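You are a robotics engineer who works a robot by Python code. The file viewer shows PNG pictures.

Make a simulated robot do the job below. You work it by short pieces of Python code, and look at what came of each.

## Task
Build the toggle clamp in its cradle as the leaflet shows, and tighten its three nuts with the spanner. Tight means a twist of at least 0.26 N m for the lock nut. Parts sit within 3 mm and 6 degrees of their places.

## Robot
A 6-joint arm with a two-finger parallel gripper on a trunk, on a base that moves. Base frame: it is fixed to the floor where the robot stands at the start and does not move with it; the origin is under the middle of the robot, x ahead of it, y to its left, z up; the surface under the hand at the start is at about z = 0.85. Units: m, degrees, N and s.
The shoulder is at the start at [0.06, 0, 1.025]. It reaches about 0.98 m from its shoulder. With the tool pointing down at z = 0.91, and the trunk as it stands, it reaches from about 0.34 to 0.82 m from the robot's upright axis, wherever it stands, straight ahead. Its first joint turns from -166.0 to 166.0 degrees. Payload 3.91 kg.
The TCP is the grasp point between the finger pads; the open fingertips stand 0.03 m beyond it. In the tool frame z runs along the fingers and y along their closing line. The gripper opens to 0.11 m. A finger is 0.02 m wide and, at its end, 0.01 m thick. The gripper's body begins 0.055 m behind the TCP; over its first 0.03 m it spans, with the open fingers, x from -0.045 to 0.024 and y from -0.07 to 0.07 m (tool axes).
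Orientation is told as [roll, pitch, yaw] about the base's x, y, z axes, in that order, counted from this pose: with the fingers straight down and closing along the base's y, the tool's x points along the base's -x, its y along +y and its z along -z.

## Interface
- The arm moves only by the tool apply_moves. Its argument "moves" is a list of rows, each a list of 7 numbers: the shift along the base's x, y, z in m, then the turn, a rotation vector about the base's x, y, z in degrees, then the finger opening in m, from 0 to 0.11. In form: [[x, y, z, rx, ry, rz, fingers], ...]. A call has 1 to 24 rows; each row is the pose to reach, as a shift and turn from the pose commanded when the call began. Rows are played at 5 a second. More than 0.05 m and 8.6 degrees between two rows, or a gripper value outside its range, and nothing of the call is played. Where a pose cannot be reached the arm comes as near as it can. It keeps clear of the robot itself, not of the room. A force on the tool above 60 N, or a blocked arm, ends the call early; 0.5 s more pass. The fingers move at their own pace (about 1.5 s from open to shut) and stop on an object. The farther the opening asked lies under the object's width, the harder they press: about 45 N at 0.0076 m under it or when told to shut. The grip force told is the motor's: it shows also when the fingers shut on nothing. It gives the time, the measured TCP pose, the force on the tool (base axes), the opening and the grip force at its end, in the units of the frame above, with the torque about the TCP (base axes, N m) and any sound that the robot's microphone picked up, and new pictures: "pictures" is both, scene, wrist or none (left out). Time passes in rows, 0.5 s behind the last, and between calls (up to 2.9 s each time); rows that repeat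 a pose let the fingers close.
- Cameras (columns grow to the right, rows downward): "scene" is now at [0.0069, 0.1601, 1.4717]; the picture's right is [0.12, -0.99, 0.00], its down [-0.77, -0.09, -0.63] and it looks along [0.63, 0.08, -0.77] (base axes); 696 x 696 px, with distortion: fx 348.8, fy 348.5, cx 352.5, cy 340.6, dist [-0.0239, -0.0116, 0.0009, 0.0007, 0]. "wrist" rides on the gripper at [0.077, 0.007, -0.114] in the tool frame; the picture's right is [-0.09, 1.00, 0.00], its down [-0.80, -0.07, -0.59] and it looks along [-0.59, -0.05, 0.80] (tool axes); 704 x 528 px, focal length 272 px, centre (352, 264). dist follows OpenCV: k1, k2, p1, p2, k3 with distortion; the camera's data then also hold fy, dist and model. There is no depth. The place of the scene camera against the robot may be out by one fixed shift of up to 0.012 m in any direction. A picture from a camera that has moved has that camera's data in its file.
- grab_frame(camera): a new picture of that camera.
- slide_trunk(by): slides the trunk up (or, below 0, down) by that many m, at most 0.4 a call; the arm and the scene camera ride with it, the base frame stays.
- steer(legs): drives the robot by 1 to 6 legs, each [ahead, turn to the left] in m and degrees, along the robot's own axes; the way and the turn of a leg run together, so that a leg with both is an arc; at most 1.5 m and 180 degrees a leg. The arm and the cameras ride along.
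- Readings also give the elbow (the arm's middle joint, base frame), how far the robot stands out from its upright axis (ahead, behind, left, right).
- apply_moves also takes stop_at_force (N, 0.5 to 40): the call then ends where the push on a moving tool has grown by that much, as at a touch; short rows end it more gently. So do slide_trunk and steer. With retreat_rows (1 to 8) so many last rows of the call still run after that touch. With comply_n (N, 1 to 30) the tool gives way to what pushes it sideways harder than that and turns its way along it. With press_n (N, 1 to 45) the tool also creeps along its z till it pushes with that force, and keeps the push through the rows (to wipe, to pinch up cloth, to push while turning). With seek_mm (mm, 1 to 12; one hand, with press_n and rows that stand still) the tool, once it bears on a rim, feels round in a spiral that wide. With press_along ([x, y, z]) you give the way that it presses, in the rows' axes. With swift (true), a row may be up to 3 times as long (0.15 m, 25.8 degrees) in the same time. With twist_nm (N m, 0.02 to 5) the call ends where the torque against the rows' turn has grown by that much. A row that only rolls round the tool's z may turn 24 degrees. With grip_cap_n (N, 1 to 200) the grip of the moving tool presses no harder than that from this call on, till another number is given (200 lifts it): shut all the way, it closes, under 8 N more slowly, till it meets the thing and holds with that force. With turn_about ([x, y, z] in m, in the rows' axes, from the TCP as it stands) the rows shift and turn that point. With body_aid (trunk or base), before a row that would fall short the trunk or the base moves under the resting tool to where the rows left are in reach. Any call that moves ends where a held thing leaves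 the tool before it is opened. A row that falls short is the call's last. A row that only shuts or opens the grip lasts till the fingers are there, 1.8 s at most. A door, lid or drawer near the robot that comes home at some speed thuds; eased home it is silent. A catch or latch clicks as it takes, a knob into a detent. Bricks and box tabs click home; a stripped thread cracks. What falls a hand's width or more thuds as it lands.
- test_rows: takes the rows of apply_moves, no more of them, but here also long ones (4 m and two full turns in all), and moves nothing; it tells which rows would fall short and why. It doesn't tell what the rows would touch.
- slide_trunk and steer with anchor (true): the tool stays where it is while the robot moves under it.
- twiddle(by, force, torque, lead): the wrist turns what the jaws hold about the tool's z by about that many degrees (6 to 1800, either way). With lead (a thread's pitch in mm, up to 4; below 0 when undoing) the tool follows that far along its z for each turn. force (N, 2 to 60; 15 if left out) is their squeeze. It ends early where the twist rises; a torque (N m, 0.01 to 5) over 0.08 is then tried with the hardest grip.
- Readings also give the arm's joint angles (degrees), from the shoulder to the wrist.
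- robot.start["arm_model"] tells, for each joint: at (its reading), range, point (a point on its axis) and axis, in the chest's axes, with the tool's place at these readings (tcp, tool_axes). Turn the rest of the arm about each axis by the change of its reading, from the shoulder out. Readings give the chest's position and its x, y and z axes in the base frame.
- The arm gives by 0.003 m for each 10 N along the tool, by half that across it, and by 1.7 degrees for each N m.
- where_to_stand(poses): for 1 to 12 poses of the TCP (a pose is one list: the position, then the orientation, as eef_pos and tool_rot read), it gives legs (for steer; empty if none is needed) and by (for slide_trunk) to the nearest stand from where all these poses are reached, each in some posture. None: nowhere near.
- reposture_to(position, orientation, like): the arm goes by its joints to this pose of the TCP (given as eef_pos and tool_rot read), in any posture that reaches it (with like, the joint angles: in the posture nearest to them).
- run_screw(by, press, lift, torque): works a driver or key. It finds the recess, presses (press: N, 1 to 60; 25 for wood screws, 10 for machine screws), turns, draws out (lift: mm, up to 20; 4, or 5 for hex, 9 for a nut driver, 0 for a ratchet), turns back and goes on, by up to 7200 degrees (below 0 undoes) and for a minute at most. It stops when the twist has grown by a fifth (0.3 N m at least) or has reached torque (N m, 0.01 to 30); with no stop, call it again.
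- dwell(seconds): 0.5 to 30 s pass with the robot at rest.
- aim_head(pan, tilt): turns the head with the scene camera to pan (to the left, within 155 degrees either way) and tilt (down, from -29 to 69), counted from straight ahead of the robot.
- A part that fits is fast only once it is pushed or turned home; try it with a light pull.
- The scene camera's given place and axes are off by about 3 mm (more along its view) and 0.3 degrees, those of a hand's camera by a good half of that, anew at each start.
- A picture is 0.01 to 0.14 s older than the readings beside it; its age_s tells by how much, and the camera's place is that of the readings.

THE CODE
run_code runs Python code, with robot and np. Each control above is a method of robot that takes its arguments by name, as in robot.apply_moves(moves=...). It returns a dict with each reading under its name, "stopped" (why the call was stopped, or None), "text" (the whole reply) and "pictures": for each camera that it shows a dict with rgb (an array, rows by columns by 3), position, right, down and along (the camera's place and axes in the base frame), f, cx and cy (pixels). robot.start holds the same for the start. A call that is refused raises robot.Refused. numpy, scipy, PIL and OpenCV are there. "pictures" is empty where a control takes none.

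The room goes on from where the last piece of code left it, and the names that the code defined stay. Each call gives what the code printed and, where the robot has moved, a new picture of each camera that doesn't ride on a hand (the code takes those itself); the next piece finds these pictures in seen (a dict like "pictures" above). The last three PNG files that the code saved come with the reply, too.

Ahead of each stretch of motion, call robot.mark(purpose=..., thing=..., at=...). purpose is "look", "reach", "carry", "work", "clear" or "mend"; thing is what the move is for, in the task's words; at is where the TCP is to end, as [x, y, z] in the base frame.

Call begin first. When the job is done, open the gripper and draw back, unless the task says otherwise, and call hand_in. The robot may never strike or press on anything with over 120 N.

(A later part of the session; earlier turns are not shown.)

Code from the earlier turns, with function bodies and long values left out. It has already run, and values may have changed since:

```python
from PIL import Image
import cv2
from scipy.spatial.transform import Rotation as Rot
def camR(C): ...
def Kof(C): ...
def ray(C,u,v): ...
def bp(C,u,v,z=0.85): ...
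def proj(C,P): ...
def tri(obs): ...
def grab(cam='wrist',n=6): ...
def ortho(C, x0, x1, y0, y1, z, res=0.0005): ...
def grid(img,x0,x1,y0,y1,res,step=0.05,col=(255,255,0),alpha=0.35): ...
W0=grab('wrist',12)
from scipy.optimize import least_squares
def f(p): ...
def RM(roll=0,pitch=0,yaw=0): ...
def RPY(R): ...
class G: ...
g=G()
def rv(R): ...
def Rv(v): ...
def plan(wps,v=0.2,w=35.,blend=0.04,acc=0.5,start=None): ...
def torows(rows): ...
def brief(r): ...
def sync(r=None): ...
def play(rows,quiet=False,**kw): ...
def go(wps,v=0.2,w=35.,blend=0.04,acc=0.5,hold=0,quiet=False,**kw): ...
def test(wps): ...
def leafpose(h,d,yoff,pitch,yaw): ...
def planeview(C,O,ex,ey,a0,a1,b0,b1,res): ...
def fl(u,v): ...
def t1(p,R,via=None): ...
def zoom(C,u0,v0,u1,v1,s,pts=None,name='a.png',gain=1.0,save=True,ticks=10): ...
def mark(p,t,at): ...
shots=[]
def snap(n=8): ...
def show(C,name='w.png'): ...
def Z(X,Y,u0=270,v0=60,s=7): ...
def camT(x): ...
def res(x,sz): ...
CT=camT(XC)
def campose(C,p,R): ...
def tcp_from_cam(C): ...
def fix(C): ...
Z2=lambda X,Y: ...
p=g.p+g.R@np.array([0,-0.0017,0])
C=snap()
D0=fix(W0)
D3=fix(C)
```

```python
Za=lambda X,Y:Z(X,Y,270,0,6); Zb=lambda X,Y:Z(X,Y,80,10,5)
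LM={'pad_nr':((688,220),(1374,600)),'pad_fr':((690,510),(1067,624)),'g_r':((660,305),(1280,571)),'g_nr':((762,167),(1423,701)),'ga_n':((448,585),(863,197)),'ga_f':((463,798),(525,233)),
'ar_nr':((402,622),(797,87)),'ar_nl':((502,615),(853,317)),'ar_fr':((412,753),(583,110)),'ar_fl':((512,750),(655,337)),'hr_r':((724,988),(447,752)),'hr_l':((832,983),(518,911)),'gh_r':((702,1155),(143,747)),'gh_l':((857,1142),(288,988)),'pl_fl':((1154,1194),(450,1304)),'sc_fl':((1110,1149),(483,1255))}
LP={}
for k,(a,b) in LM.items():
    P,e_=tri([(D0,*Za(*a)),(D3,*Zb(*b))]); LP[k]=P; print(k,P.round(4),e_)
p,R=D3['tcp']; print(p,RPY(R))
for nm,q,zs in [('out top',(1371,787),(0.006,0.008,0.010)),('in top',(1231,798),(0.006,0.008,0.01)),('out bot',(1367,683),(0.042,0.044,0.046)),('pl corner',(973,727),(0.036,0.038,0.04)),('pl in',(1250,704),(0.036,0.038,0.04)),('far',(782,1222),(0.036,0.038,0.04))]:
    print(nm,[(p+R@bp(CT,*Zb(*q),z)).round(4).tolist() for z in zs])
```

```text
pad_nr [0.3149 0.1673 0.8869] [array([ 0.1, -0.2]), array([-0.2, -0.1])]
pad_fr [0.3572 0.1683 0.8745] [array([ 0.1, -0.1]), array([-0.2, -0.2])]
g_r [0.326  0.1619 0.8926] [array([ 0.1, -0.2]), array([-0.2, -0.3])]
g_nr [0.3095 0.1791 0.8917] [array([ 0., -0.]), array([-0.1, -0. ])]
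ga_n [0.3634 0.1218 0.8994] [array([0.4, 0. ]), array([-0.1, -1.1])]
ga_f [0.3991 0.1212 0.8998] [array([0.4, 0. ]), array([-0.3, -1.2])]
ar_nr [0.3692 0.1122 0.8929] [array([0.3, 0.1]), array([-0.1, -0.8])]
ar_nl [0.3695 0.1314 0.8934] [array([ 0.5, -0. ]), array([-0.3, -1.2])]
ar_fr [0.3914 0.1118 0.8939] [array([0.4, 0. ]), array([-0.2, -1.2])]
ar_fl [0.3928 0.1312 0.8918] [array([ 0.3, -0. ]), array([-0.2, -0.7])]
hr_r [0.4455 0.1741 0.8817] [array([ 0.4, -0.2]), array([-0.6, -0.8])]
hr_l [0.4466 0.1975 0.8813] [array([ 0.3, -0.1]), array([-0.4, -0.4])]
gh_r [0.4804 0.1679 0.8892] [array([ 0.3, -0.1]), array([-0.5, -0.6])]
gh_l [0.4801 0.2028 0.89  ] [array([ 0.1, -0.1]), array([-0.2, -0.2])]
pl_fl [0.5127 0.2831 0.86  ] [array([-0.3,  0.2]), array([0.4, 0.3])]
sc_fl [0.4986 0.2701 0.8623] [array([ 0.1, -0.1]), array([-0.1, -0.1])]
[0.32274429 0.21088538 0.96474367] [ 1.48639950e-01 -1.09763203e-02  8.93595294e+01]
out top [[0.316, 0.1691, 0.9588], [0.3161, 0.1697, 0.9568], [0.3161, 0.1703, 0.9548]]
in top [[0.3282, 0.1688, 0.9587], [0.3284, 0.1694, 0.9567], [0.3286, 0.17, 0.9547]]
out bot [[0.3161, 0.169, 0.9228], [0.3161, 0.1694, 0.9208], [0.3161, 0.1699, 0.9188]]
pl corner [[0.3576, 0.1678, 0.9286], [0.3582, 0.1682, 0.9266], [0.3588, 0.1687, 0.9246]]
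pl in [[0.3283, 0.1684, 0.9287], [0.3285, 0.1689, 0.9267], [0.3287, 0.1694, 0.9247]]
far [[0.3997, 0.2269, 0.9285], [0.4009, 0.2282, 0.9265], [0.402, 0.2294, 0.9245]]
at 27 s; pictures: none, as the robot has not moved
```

```python
for q in [(1374,600),(1067,624),(1403,1000)]: print(bp(D3,*Zb(*q),0.875).round(4))
print('plate edge',[bp(D3,*Zb(*q),0.859).round(4) for q in [(1532,0),(1538,1130),(450,1304),(0,570),(800,1283)]])
for q in [(688,220),(690,510),(980,722),(1110,712),(1172,638),(1236,173),(1110,180),(810,205)]: print(bp(D0,*Za(*q),0.875).round(4))
print([bp(D0,*Za(*q),0.859).round(4) for q in [(40,113),(237,1257),(1154,1194),(1360,30)]])
print([bp(CT,*Z(*q,170,60,6),0.008).round(4) for q in [(938,659),(1105,645),(1003,1455),(1160,1450)]])
```

```text
[0.3148 0.1696 0.875 ]
[0.357  0.1683 0.875 ]
[0.3157 0.2287 0.875 ]
plate edge [array([0.2902, 0.1099, 0.859 ]), array([0.293, 0.265, 0.859]), array([0.5138, 0.2834, 0.859 ]), array([0.512 , 0.1486, 0.859 ]), array([0.4414, 0.2855, 0.859 ])]
[0.3144 0.1684 0.875 ]
[0.3572 0.1681 0.875 ]
[0.3987 0.2266 0.875 ]
[0.3992 0.2529 0.875 ]
[0.387  0.2634 0.875 ]
[0.3164 0.2633 0.875 ]
[0.3154 0.2416 0.875 ]
[0.3142 0.1897 0.875 ]
[array([0.2888, 0.0552, 0.859 ]), array([0.5098, 0.0505, 0.859 ]), array([0.5129, 0.2839, 0.859 ]), array([0.2983, 0.2869, 0.859 ])]
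[array([ 0.0413, -0.0061,  0.008 ]), array([0.0413, 0.0062, 0.008 ]), array([-0.0396, -0.0112,  0.008 ]), array([-0.0404,  0.005 ,  0.008 ])]
at 27 s; pictures: none, as the robot has not moved
```

```python
def down(z,v=0.008,F=5,xy=None,R=None,f=None,fast_to=None,vf=0.04,quiet=False,**kw):
    """straight descent with touch stop; optional faster first part"""
    xy=g.p[:2].copy() if xy is None else np.array(xy); R=g.R if R is None else R; f=g.f if f is None else f
    rows=[]; z0=g.p[2]
    if fast_to is not None and fast_to<z0:
        n=max(int(np.ceil((z0-fast_to)/(vf*0.2))),1)
        rows+=[(np.r_[xy,zz],R,f) for zz in np.linspace(z0,fast_to,n+1)[1:]]; z0=fast_to
    n=max(int(np.ceil(abs(z0-z)/(v*0.2))),1)
    rows+=[(np.r_[xy,zz],R,f) for zz in np.linspace(z0,z,n+1)[1:]]
    return play(rows,quiet,stop_at_force=F,**kw)
xy=g.p[:2]+[-0.0012,0.0001]
r=down(0.915,v=0.008,F=7,xy=xy,R=RM(0,0,89.1),fast_to=0.932,vf=0.025)
C=snap(); zoom(C,170,100,420,310,6); print(tcp_from_cam(C)[0])
```

```text
t 30.6 pos [0.3213, 0.2099, 0.9179] rot [-0.2, 0.1, 89.0] F [2.9, 0.4, -0.8] T [-0.3, 0.07, 0.01] gap 0.0118 gf 45.3 stop None
    joints allow a turn about the tool's z of: [220.0, -120.0]
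[0.32161132 0.21134763 0.91812605]
at 31 s; pictures: scene, a.png
```

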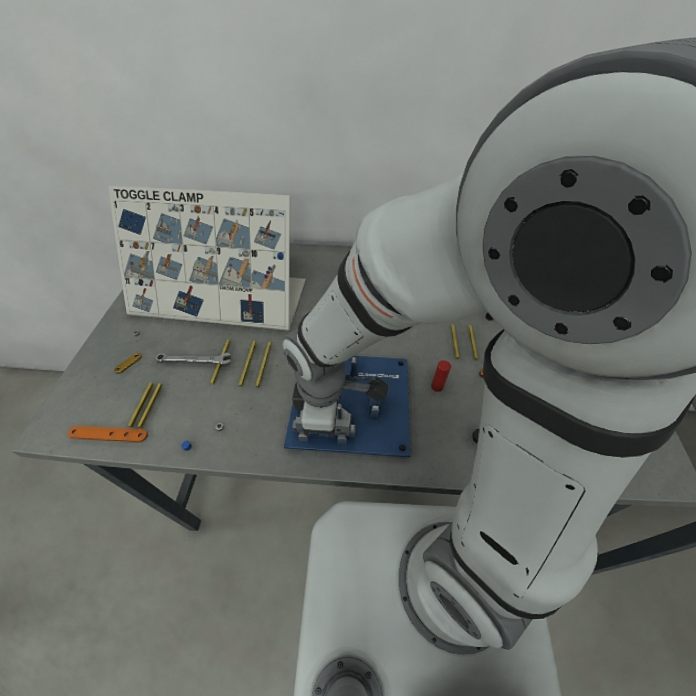

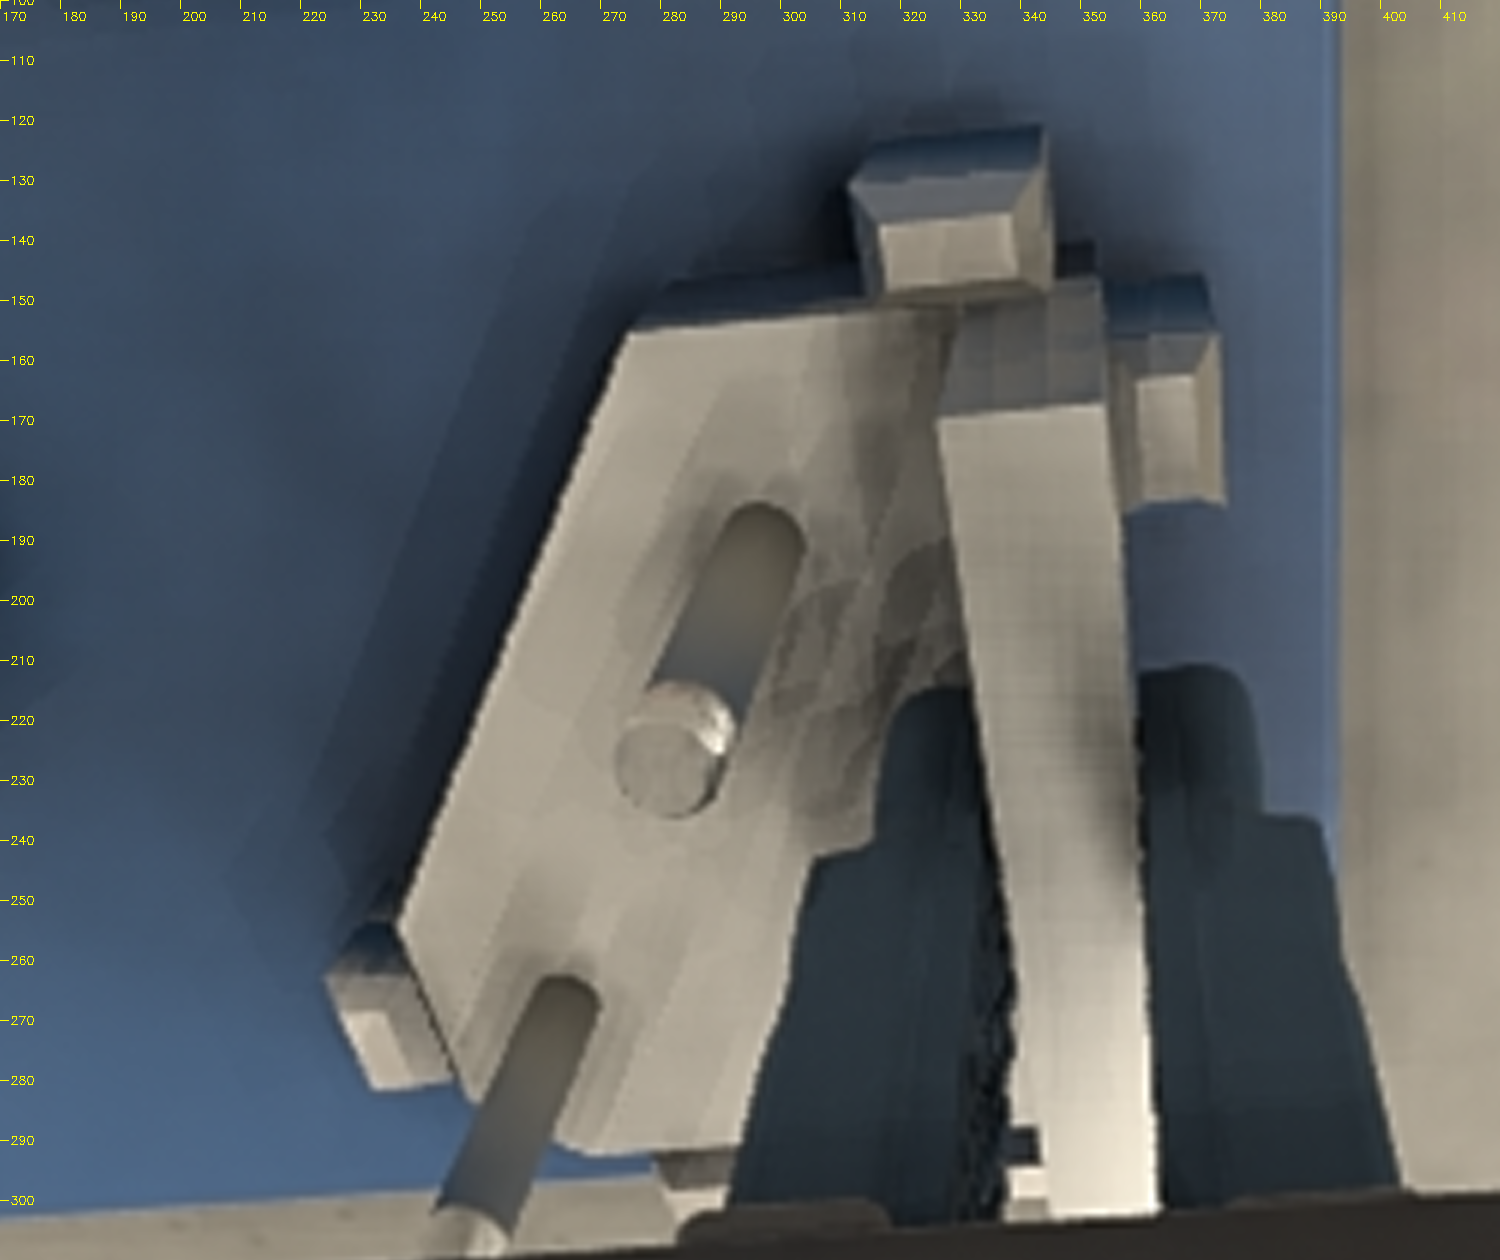

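```python
mark('clear','base bracket',[0.325,0.205,0.985])
p=g.p.copy()
rows=[(p,g.R,0.016),(p+[0,0,0.001],g.R,0.024),(p+[0,0,0.003],g.R,0.024)]
rows+=plan([(p+[0,0,0.05],None,None),([0.345,0.205,0.99],RM(0,0,80),0.03)],v=0.1,start=rows[-1],blend=0.02)
play(rows)
C=snap(); zoom(C,230,90,430,270,7,name='a.png')
mark('reach','orange spacer',[0.485,-0.12,0.882])
go([([0.46,-0.07,0.995],RM(0,0,12),0.036),([0.485,-0.12,0.925],RM(0,0,0),0.036)],v=0.2,w=38)
C=snap(); show(C); zoom(C,290,120,410,240,9,name='b.png')
```

```text
t 34.5 pos [0.3422, 0.2059, 0.9902] rot [-0.1, -0.1, 79.8] F [-0.2, 0.3, -0.1] T [0.01, 0.0, 0.0] gap 0.0298 gf 0.0 stop None
    joints allow a turn about the tool's z of: [210.0, -130.0]
t 37.9 pos [0.4814, -0.1196, 0.9253] rot [0.2, 0.0, 0.0] F [0.0, -0.1, -0.1] T [-0.02, -0.01, -0.04] gap 0.0356 gf 0.1 stop None
    joints allow a turn about the tool's z of: [190.0, -150.0]
at 38 s; pictures: scene, a.png, w.png, b.png
```

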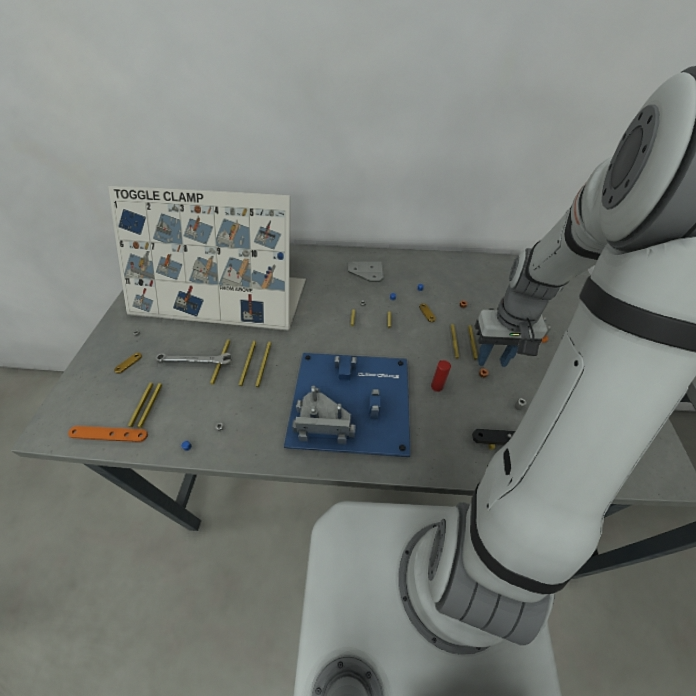

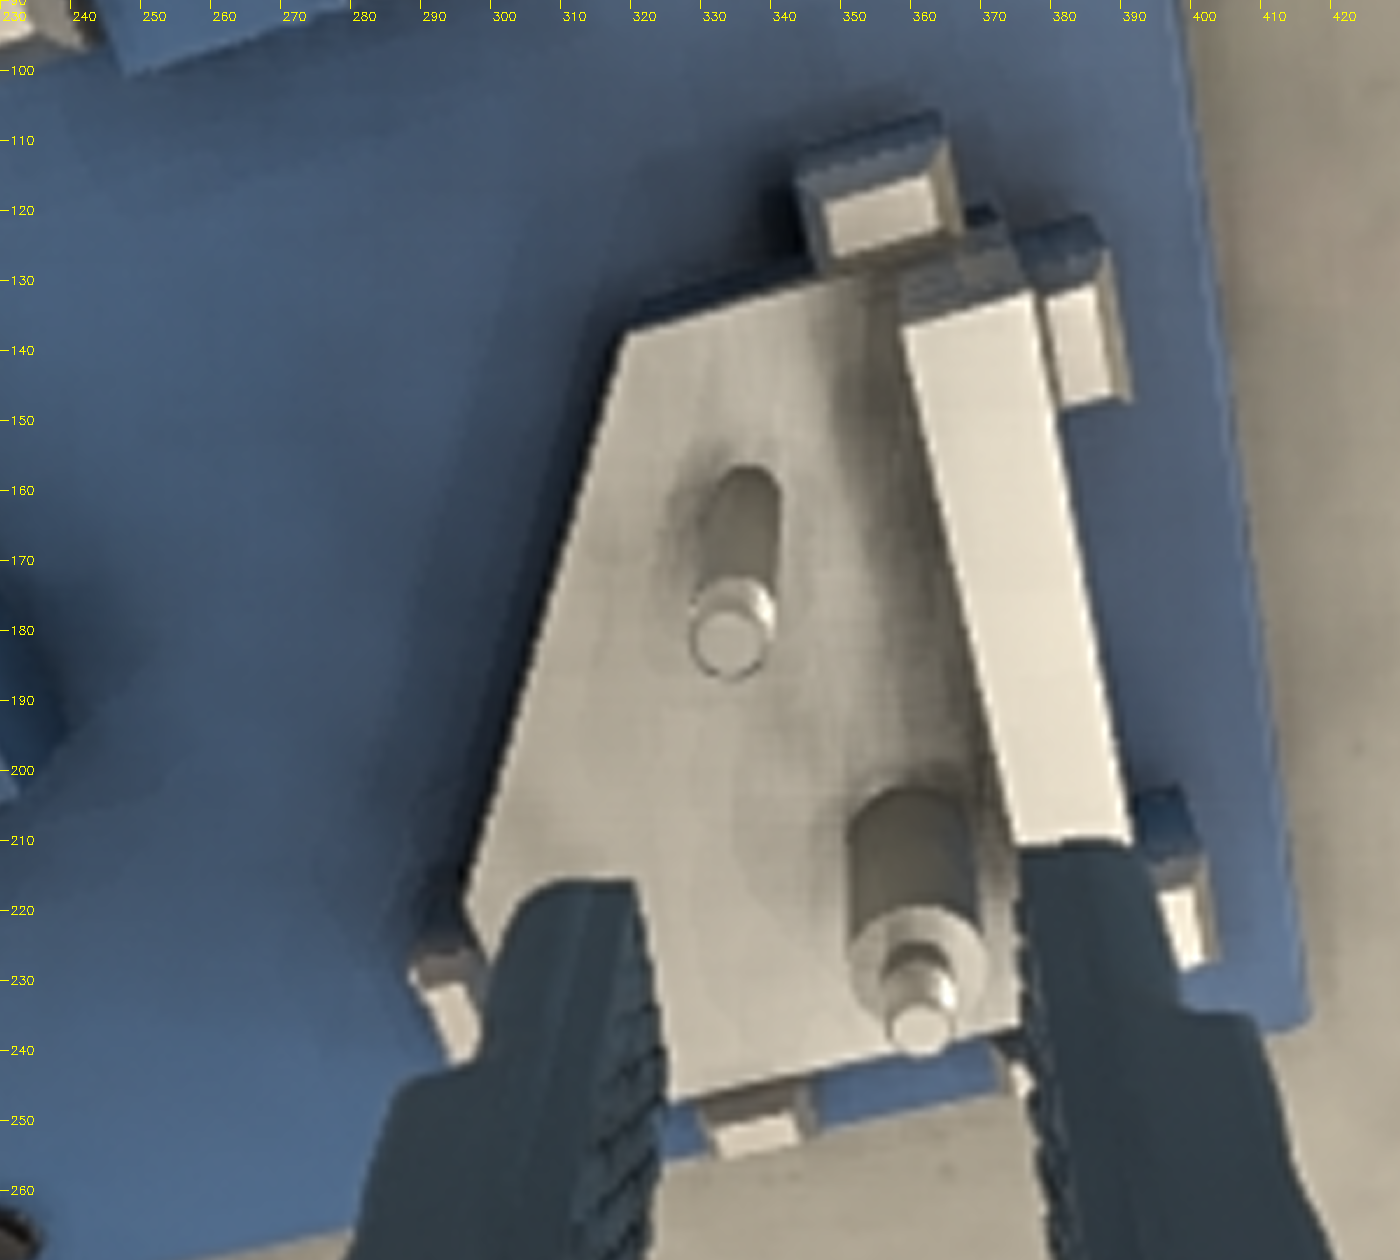

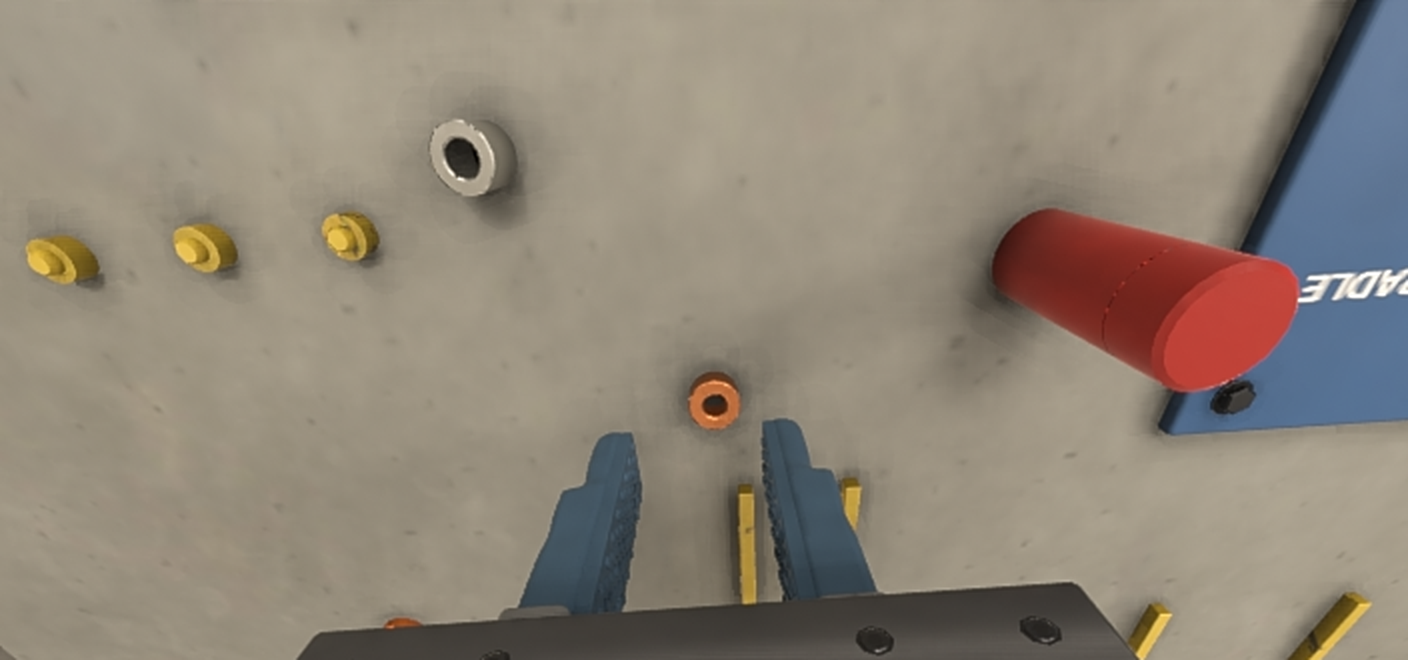

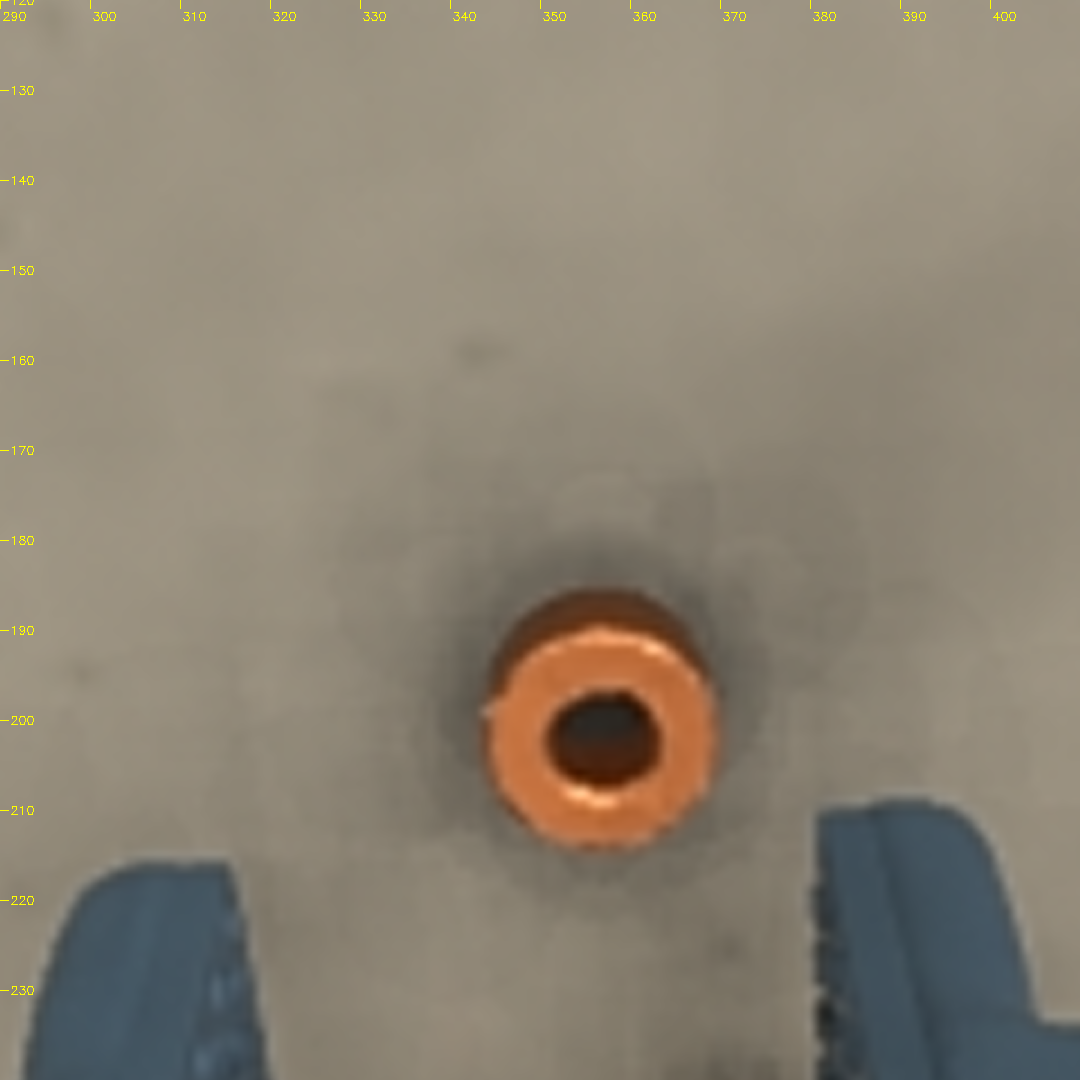

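```python
from scipy.ndimage import map_coordinates, gaussian_filter1d
def circ(D,c,r,z,win=0.0012,ang=(0,360),sign=0,ch=None,fixr=False,it=3):
    """fit a level circle at height z to image edges. ang: range of world angles used"""
    img=D['rgb'].astype(float); c=np.array(c[:2],float)
    a=np.radians(np.linspace(ang[0],ang[1],72,endpoint=False)); dr=np.arange(-win,win+1e-9,0.00004)
    for _ in range(it):
        P=c[None,None]+(r+dr)[None,:,None]*np.stack([np.cos(a),np.sin(a)],1)[:,None]
        uv=proj(D,np.c_[P.reshape(-1,2),np.full(P.size//2,z)])
        I=np.stack([map_coordinates(img[...,k],[uv[:,1],uv[:,0]],order=3).reshape(len(a),-1) for k in range(3)],2)
        Gd=gaussian_filter1d(I,4,axis=1,order=1,mode='nearest')
        Gs=(Gd@np.array(ch,float)) if ch is not None else None
        S=np.linalg.norm(Gd,axis=2) if Gs is None else (np.abs(Gs) if sign==0 else sign*Gs)
        j=S.argmax(1); wgt=np.sqrt(np.clip(S.max(1),0,None)/S.max()); E=P[np.arange(len(a)),j]
        ok=(j>0)&(j<len(dr)-1); E=E[ok]; wgt=wgt[ok]
        f=lambda x:(np.linalg.norm(E-x[:2],axis=1)-(r if fixr else x[2]))*wgt*1000
        s=least_squares(f,[*c,r],loss='cauchy',f_scale=0.12,x_scale=1e-3); c=s.x[:2]
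        if not fixr: r=s.x[2]
    return c,r,float(np.median(np.abs(s.fun)))
def ring(c,r,z,n=24): a=np.linspace(0,2*np.pi,n,endpoint=False); return np.c_[c[0]+r*np.cos(a),c[1]+r*np.sin(a),np.full(n,z)]
def zoomat(D,P,half=0.02,size=900,pts=None,name='a.png',gain=1.,save=True):
    u,v=proj(D,P)[0]; d=(np.array(P)-D['position'])@D['along']; h=max(int(half*D['f']/d),8)
    u0,v0=int(u-h),int(v-h); s=size/(2*h)
    Mx=np.array([[s,0,-s*u0],[0,s,-s*v0]],float); im=cv2.warpAffine(D['rgb'],Mx,(size,size),flags=cv2.INTER_CUBIC)
    if gain!=1: im=cv2.convertScaleAbs(im,alpha=gain)
    if pts is not None:
        for a,b in proj(D,pts): cv2.circle(im,(int(round((a-u0)*s*16)),int(round((b-v0)*s*16))),24,(255,0,0) ,-1,cv2.LINE_AA,4)
    cv2.putText(im,'u0 %d v0 %d s %.3f'%(u0,v0,s),(5,18),0,0.55,(255,255,0),2)
    if save: Image.fromarray(im).save(name)
    return im
for c_ in shots:
    pc,Rc=tcp_from_cam(c_); print('cam-cmd',((pc-c_['cmd'][0])*1000).round(1),'read-cmd',((c_['read'][0]-c_['cmd'][0])*1000).round(1),rv(Rc@c_['cmd'][1].T).round(2),rv(c_['read'][1]@c_['cmd'][1].T).round(2))
D=fix(C); c0=bp(D,*Z(602,738,290,120,9),0.859)
c1,r1,q=circ(D,c0,0.009,0.859,ang=(-100,100)); print(c1,r1,q)
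c2,r2,q=circ(D,c0,0.004,0.859); print(c2,r2,q)
c3,r3,q=circ(D,c0,0.009,0.859,ch=(1,0,-1),sign=-1); print(c3,r3,q)
print('bottom near edge',bp(D,*Z(603,588,290,120,9),0.85), 'with W0',tri([(D,*Z(602,738,290,120,9)),(D0,398.5/2-0.25,403/2-0.25)]))
zoomat(D,[*c1,0.859],0.014,pts=np.r_[ring(c3,r3,0.859),ring(c3,r3,0.85),ring(c3,0.0042,0.859)])
```

```text
cam-cmd [-0.4  0.4 -0.7] read-cmd [-0.9 -0.6 -0.7] [-0.23  0.15  0.11] [-0.43  0.26  0.2 ]
cam-cmd [-2.2 -0.7  0.8] read-cmd [-2.6 -0.4  0.9] [-0.27 -0.04 -0.18] [-0.2  -0.03 -0.11]
cam-cmd [-0.3  0.  -0.5] read-cmd [-1.8 -0.6 -2. ] [-0.32 -0.02 -0.11] [-0.21  0.07 -0.11]
cam-cmd [ 0.5  0.9 -0.8] read-cmd [0.  0.9 0.3] [-0.08  0.1   0.12] [0.1 0.2 0. ]
cam-cmd [0.3 1.2 3.1] read-cmd [-0.  -0.2  2.9] [-0.06 -0.06 -0.14] [-0.1 -0.2 -0.1]
cam-cmd [-3.3  0.1 -0. ] read-cmd [-2.8  0.9  0.2] [ 0.05 -0.03 -0.2 ] [ 0.08 -0.12 -0.2 ]
cam-cmd [-1.6 -0.5  0.3] read-cmd [-3.6  0.4  0.3] [ 0.3  -0.03  0.01] [0.2 0.  0. ]
[ 0.48322663 -0.11479597] 0.008612429357751457 0.0828585601096273
[ 0.48301604 -0.11461024] 0.004309602303095778 0.09409434214366963
[ 0.48293656 -0.11475362] 0.009012816328064433 0.07741891099360737
bottom near edge [ 0.47421559 -0.11379869  0.85      ] with W0 (array([ 0.48233239, -0.11468393,  0.85887584]), [array([ 0. , -0.7]), array([0. , 0.3])])
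at 38 s; pictures: a.png
```

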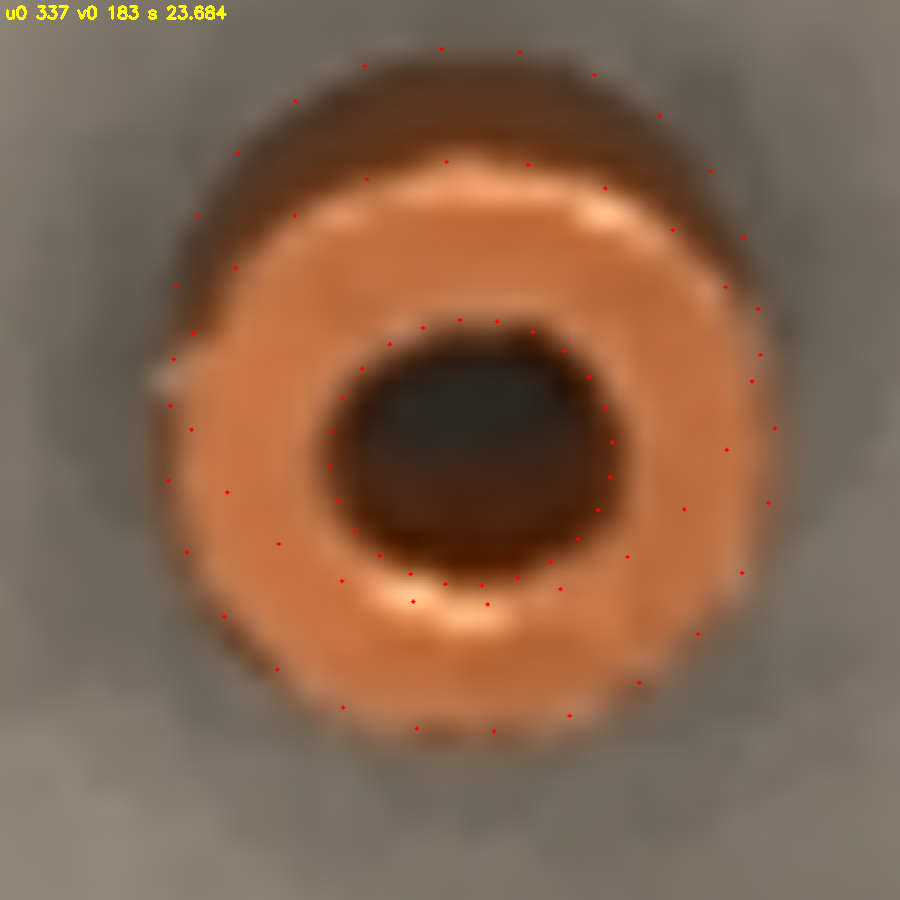

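```python
def rel(D,target):
    """command position that brings the TCP from where shot D saw it to target"""
    return D['cmd'][0]+np.array(target)-D['tcp'][0]
tg=rel(D,[0.483,-0.1147,0.88]); print(tg)
mark('reach','orange spacer',[0.483,-0.1147,0.881])
go([([tg[0],tg[1],0.905],None,0.032),([tg[0],tg[1],0.887],None,0.032)],v=0.05,blend=0.008,acc=0.3)
r=down(0.874,v=0.005,F=2.5)
C=snap(); D=fix(C); print(D['tcp'][0],tcp_from_cam(C)[0],g.log[-1][0]); zoom(C,290,170,410,290,8,name='b.png')
```

```text
[ 0.48557587 -0.11465767  0.87970463]
t 39.5 pos [0.4853, -0.1149, 0.887] rot [0.2, 0.0, 0.0] F [0.0, -0.9, -1.1] T [0.0, 0.02, -0.01] gap 0.0327 gf 0.0 stop None
    joints allow a turn about the tool's z of: [190.0, -150.0]
t 42.0 pos [0.4853, -0.1142, 0.8793] rot [0.2, 0.0, 0.0] F [-0.4, 0.6, 1.3] T [-0.04, 0.02, -0.02] gap 0.0327 gf 0.1 stop stopped in row 10: the force on the tool changed by as much as was asked; the commanded pose now lies on the row's line, as far along as the tool got
    joints allow a turn about the tool's z of: [190.0, -150.0] | stopped in row 10: the force on the tool changed by as much as was asked; the commanded pose now lies on the row's line, as far along as the tool got
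[ 0.48493681 -0.11435583  0.87948451] [ 0.48457363 -0.11451166  0.87966901] [ 0.48557587 -0.11465767  0.874     ]
at 42 s; pictures: scene, b.png
```

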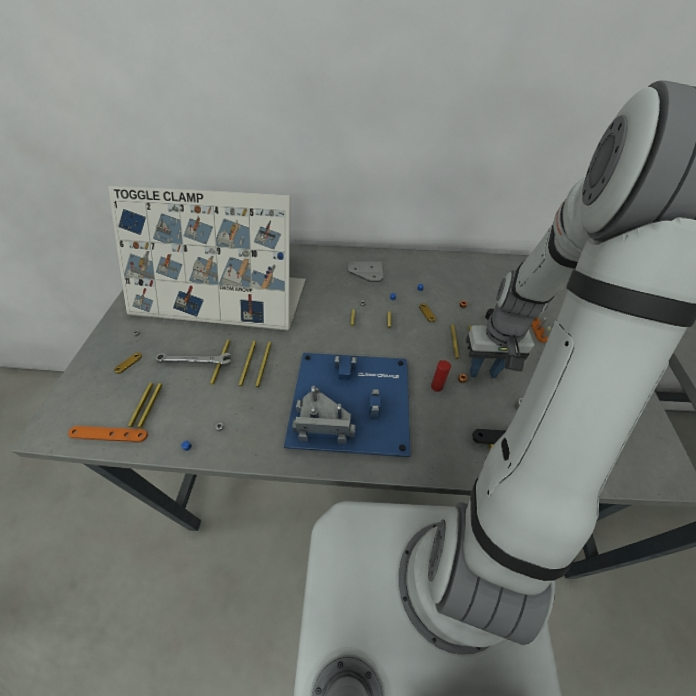

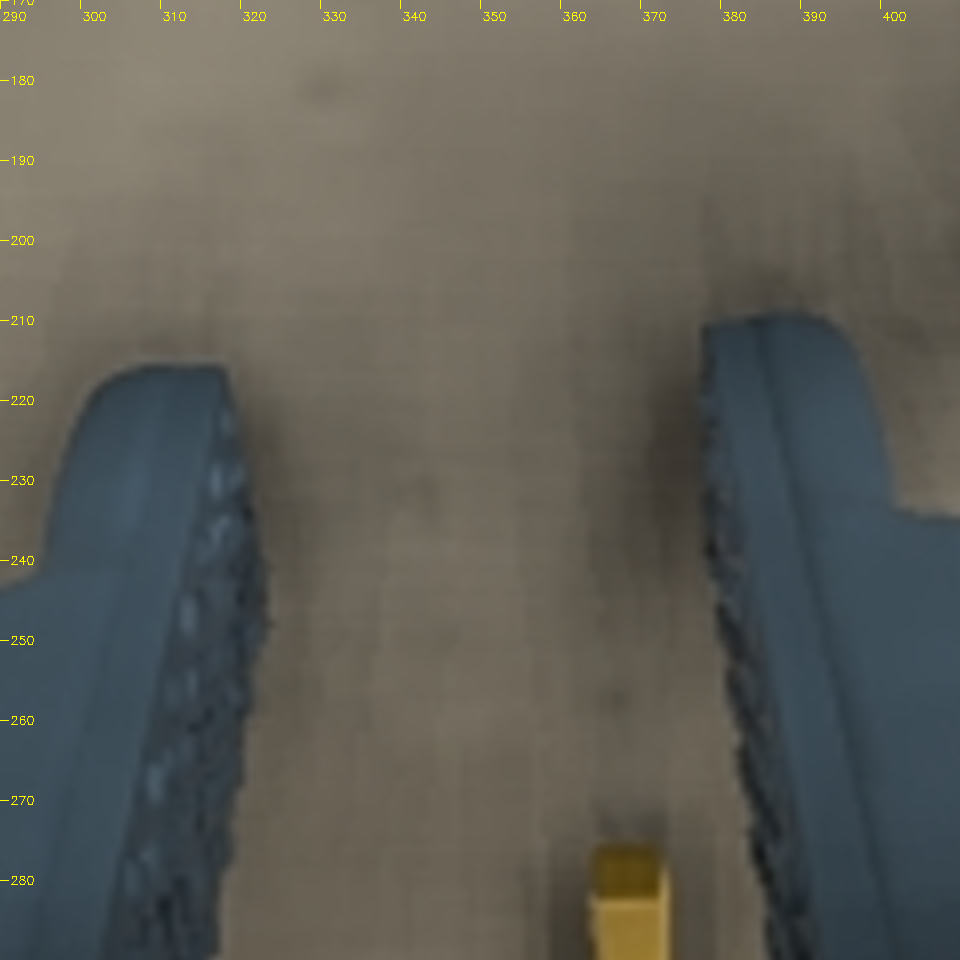

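```python
show(C); S=grab('scene',6); zoom(S,420,330,540,420,9,name='a.png',gain=1.5)
for l in g.log[-3:]: print(l[3]['text'],'\n')
```

```text
t: 37.9
eef_pos: [0.4814, -0.1196, 0.9253]
tool_rot: [0.2, 0.0, 0.0]
force: [0.0, -0.1, -0.1]
torque: [-0.02, -0.01, -0.04]
finger_gap: 0.0356
finger_force: 0.1
joint angles: [17.4, 16.1, 0.0, 126.0, 0.4, 37.9, -17.8]
elbow: [0.2347, -0.0453, 1.3974]
joints allow a turn about the tool's z of: [190.0, -150.0]
trunk travel left (down, up): [-0.45, 0.16]
robot x, y, heading: [0.0358, 0.003, 0.4]
stands out: [0.502, 0.26, 0.263, 0.263]
chest position: [0.0367, -0.0002, 1.0254]
chest axes: [[1.0, 0.0, -0.0001], [0.0, 1.0, 0.0], [0.0001, 0.0, 1.0]]
head pan, tilt: [3.1, 49.9] 

t: 39.5
eef_pos: [0.4853, -0.1149, 0.887]
tool_rot: [0.2, 0.0, 0.0]
force: [0.0, -0.9, -1.1]
torque: [0.0, 0.02, -0.01]
finger_gap: 0.0327
finger_force: 0.0
joint angles: [16.5, 20.7, 0.0, 127.4, 0.5, 31.8, -17.0]
elbow: [0.2679, -0.0479, 1.3825]
joints allow a turn about the tool's z of: [190.0, -150.0]
trunk travel left (down, up): [-0.45, 0.16]
robot x, y, heading: [0.0358, 0.003, 0.4]
stands out: [0.504, 0.26, 0.263, 0.263]
chest position: [0.0368, -0.0002, 1.0254]
chest axes: [[1.0, 0.0, -0.0002], [0.0, 1.0, 0.0], [0.0002, 0.0, 1.0]]
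head pan, tilt: [3.1, 49.9] 

t: 42.0
eef_pos: [0.4853, -0.1142, 0.8793]
tool_rot: [0.2, 0.0, 0.0]
force: [-0.4, 0.6, 1.3]
torque: [-0.04, 0.02, -0.02]
finger_gap: 0.0327
finger_force: 0.1
joint angles: [16.5, 21.5, 0.0, 127.5, 0.4, 30.9, -16.9]
elbow: [0.2673, -0.0559, 1.382]
joints allow a turn about the tool's z of: [190.0, -150.0]
trunk travel left (down, up): [-0.45, 0.16]
robot x, y, heading: [0.0358, 0.003, 0.4]
stands out: [0.504, 0.26, 0.263, 0.263]
chest position: [0.0367, -0.0002, 1.0254]
chest axes: [[1.0, 0.0, -0.0001], [0.0, 1.0, 0.0], [0.0001, 0.0, 1.0]]
head pan, tilt: [3.1, 49.9]
stopped in row 10: the force on the tool changed by as much as was asked; the commanded pose now lies on the row's line, as far along as the tool got
at 42 s; pictures: w.png, a.png
```

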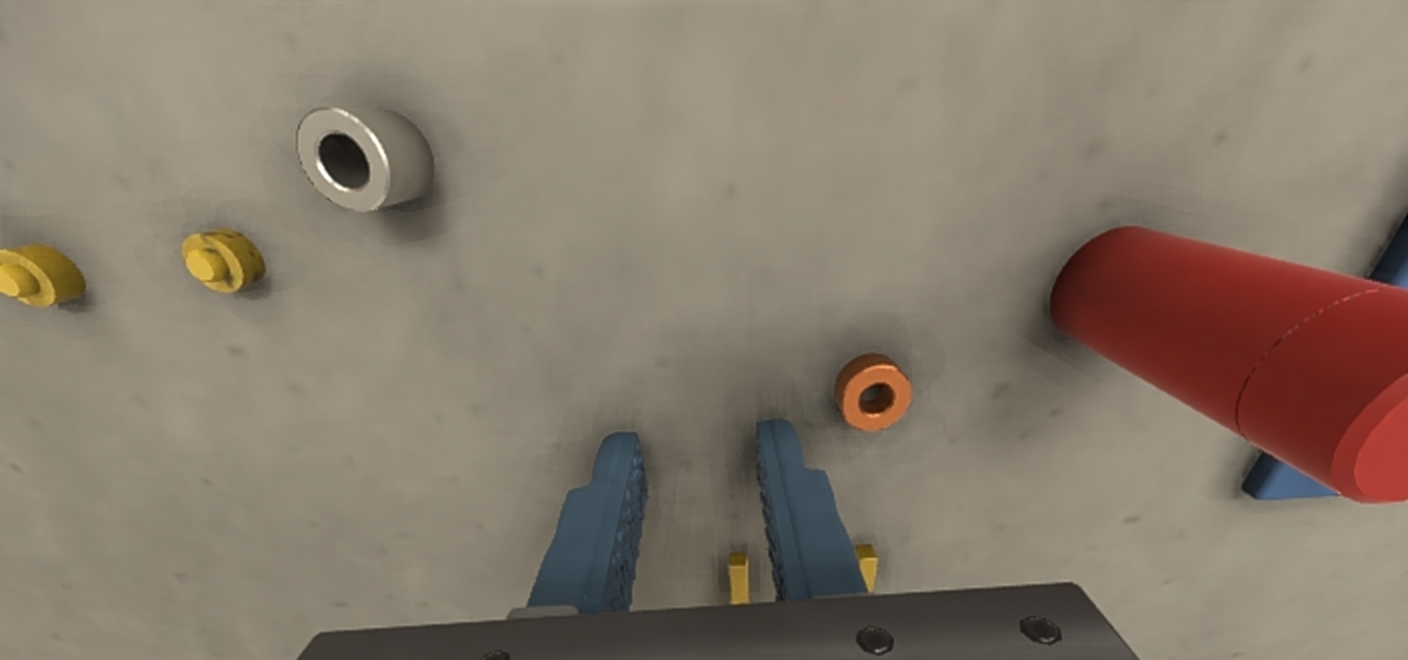

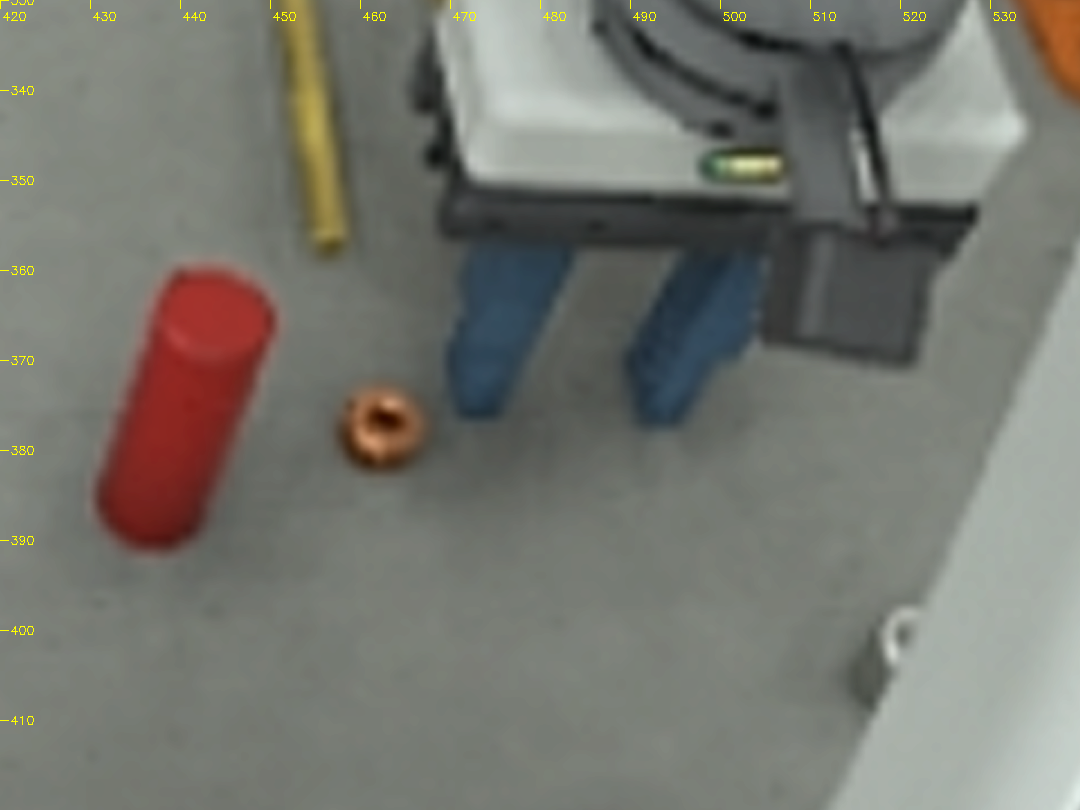

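```python
Dp=fix(shots[-2])
c0=bp(D,874/2,396/2,0.859); c3,r3,q=circ(D,c0,0.009,0.859,ch=(1,0,-1),sign=-1); print(c3,r3,q,circ(D,c0,0.0043,0.859))
P,e_=tri([(Dp,1231/2-.25,323/2-.25),(D0,491/2-.25,378/2-.25)]); print('grip top',P,e_)
for z in (0.92,0.925,0.93): print(z,circ(Dp,bp(Dp,1226/2,325/2,z),0.0125,z,win=0.002,ang=(-20,170)))
print('grip base',circ(D,[0.445,-0.015],0.013,0.85,win=0.003,ang=(190,340)))
P,e_=tri([(Dp,463/2-.25,158/2-.25),(D0,256/2-.25,311/2-.25),(D,343/2-.25,160/2-.25)]); print('tall spacer top',P,e_)
```

```text
[ 0.46738297 -0.06656596] 0.008955368001962066 0.0587125398254405 (array([ 0.46729323, -0.06646303]), np.float64(0.004402054067058705), 0.12003675834754182)
grip top [ 0.44551307 -0.00873395  0.92613429] [array([-0. ,  0.1]), array([-0., -0.])]
0.92 (array([ 0.44912029, -0.00437828]), np.float64(0.01385175780268055), 0.04252775152775898)
0.925 (array([ 0.44722476, -0.00893591]), np.float64(0.013270495857016883), 0.038450170871598514)
0.93 (array([ 0.44533539, -0.01349334]), np.float64(0.01269043061321183), 0.03680883352155932)
grip base (array([ 0.44693222, -0.01034771]), np.float64(0.013050480767413487), 0.033976383807517524)
tall spacer top [ 0.40565178 -0.17191028  0.87335252] [array([0.5, 0.7]), array([0.2, 0. ]), array([-1.6, -1.2])]
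at 42 s; pictures: none, as the robot has not moved
```

```python
def plan(wps,v=0.2,w=35.,blend=0.04,acc=0.5,start=None):
    pts=[start or (g.p,g.R,g.f)]
    for p,R,f in wps:
        q=pts[-1]; pts.append((q[0] if p is None else np.array(p,float),q[1] if R is None else R,q[2] if f is None else f))
    vs=list(v) if np.ndim(v) else [v]*len(wps)
    dt=0.002; P=[pts[0][0]];Q=[Rot.from_matrix(pts[0][1]).as_quat()];F=[pts[0][2]]
    for a,b,vv in zip(pts[:-1],pts[1:],vs):
        d=rv(b[1]@a[1].T); T=max(np.linalg.norm(b[0]-a[0])/vv,np.linalg.norm(d)/w,0.02); n=int(np.ceil(T/dt))
        s=np.arange(1,n+1)/n
        qq=(Rot.from_rotvec(np.outer(s,d),degrees=True)*Rot.from_matrix(a[1])).as_quat()
        for i in range(n):
            P.append(a[0]+s[i]*(b[0]-a[0])); q=qq[i]; Q.append(q if q@Q[-1]>0 else -q); F.append(b[2])
    X=np.c_[np.array(P),np.array(Q)]
    k=max(int(acc/dt),1)
    Xp=np.r_[np.repeat(X[:1],k,0),X,np.repeat(X[-1:],k,0)]
    cs=np.cumsum(np.r_[np.zeros((1,7)),Xp],0); Y=(cs[k:]-cs[:-k])/k
    n=max(int(np.ceil((len(Y)-1)*dt/0.2)),1); idx=np.round(np.linspace(0,len(Y)-1,n+1)[1:]).astype(int)
    out=[(Y[i,:3],Rot.from_quat(Y[i,3:7]).as_matrix(),float(F[int(np.clip(i-k//2,1,len(F)-1))])) for i in idx]
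    out[-1]=pts[-1]
    return out
def brief(r):
    print('t',r['t'],'pos',r['eef_pos'],'rot',r['tool_rot'],'F',r['force'],'T',r['torque'],'gap',r['finger_gap'],'gf',r['finger_force'],'stop',(r['stopped'] or '')[:70])
    known=('t:','eef_pos','tool_rot','force:','torque:','finger_','joint','elbow','trunk travel','robot x','stands out','chest','head pan')
    ex=[l for l in r['text'].split('\n') if l.strip() and not l.startswith(known) and l!=r['stopped']]
    if ex: print('   ',' | '.join(ex))
ZT=0.8795   # TCP height at which the fingertips touch the table
sp=np.array([0.4673,-0.0665]); tg=rel(D,[*sp,ZT+0.0015]); print(tg)
mark('mend','orange spacer',[*sp,0.881])
go([(g.p+[0,0,0.024],None,None),([tg[0],tg[1],0.904],None,None),(tg,None,None)],v=[0.07,0.09,0.04],acc=0.3)
C=snap(); D=fix(C); print(D['tcp'][0]); zoom(C,290,170,410,290,8,name='b.png')
```

```text
[ 0.46766319 -0.06634417  0.88081549]
t 44.2 pos [0.4655, -0.0662, 0.882] rot [0.2, 0.0, 0.0] F [0.0, -0.1, -0.5] T [0.04, 0.0, 0.02] gap 0.0327 gf 0.0 stop 
[ 0.46563739 -0.06622073  0.88144563]
at 44 s; pictures: scene, b.png
```

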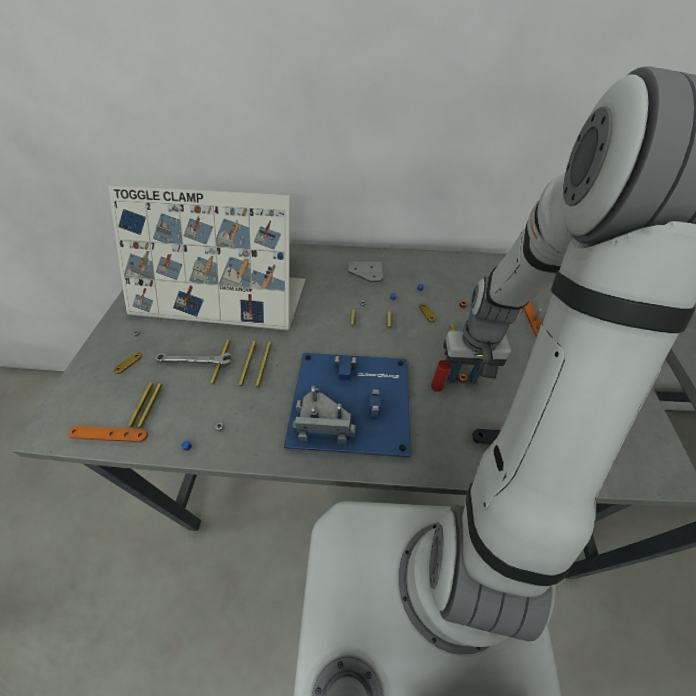

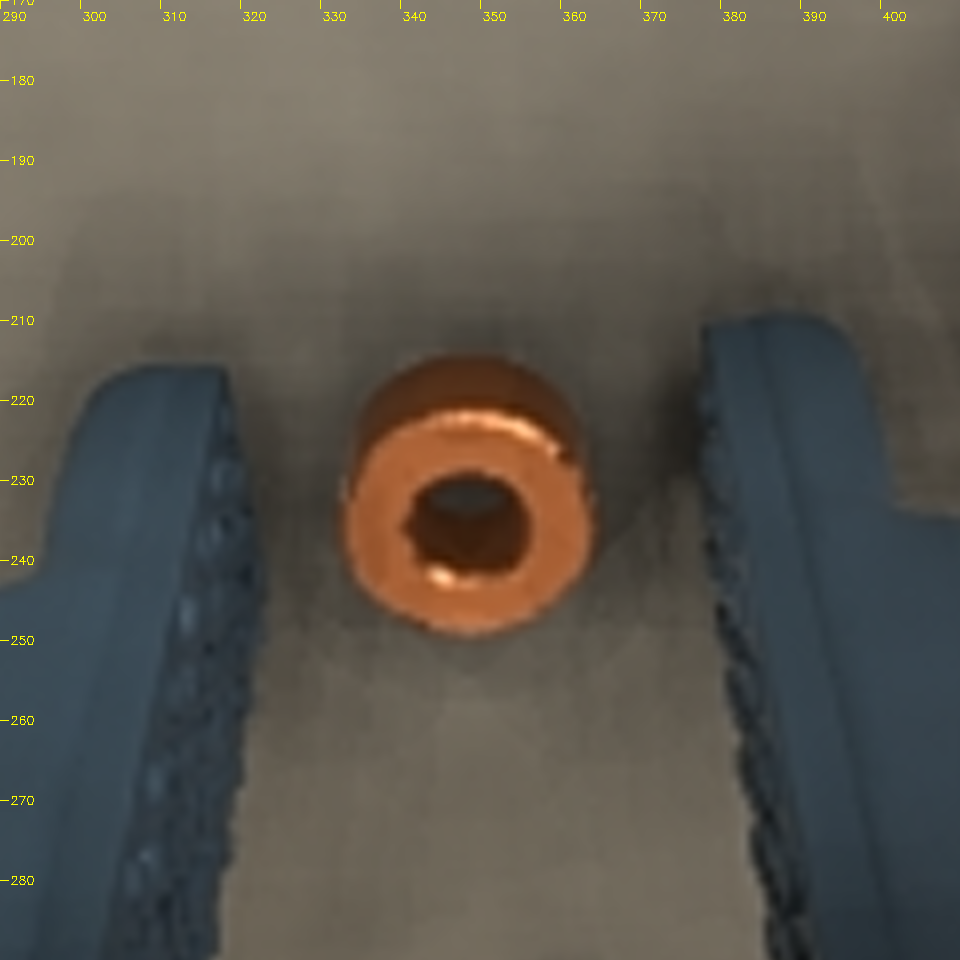

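```python
def grip(cap=200,f=0.0,n=2,shift=None):
    p=g.p if shift is None else g.p+shift
    return play([(p,g.R,f)]*n,grip_cap_n=cap)
mark('reach','orange spacer',g.p)
grip(25)
Cg=snap()
mark('carry','orange spacer',[0.3855,0.242,0.913])
go([(g.p+[0,0,0.10],None,None),([0.40,0.20,0.995],None,None),([0.3855,0.242,0.98],None,None)],v=[0.15,0.2,0.1],hold=1)
C=snap(); D=fix(C); print(D['tcp'][0]); show(C); zoom(C,270,110,430,270,8,name='b.png')
```

```text
t 45.5 pos [0.4659, -0.0661, 0.8823] rot [0.2, 0.0, 0.0] F [-0.1, 0.5, 0.1] T [0.02, 0.0, 0.01] gap 0.0159 gf 22.0 stop 
    mean force: [-0.04, 0.02, -0.16]
t 49.3 pos [0.3848, 0.243, 0.9801] rot [0.2, 0.0, 0.0] F [0.3, 0.1, -1.4] T [0.03, 0.03, -0.01] gap 0.0159 gf 21.5 stop 
[0.38441657 0.24327821 0.97995679]
at 49 s; pictures: scene, w.png, b.png
```

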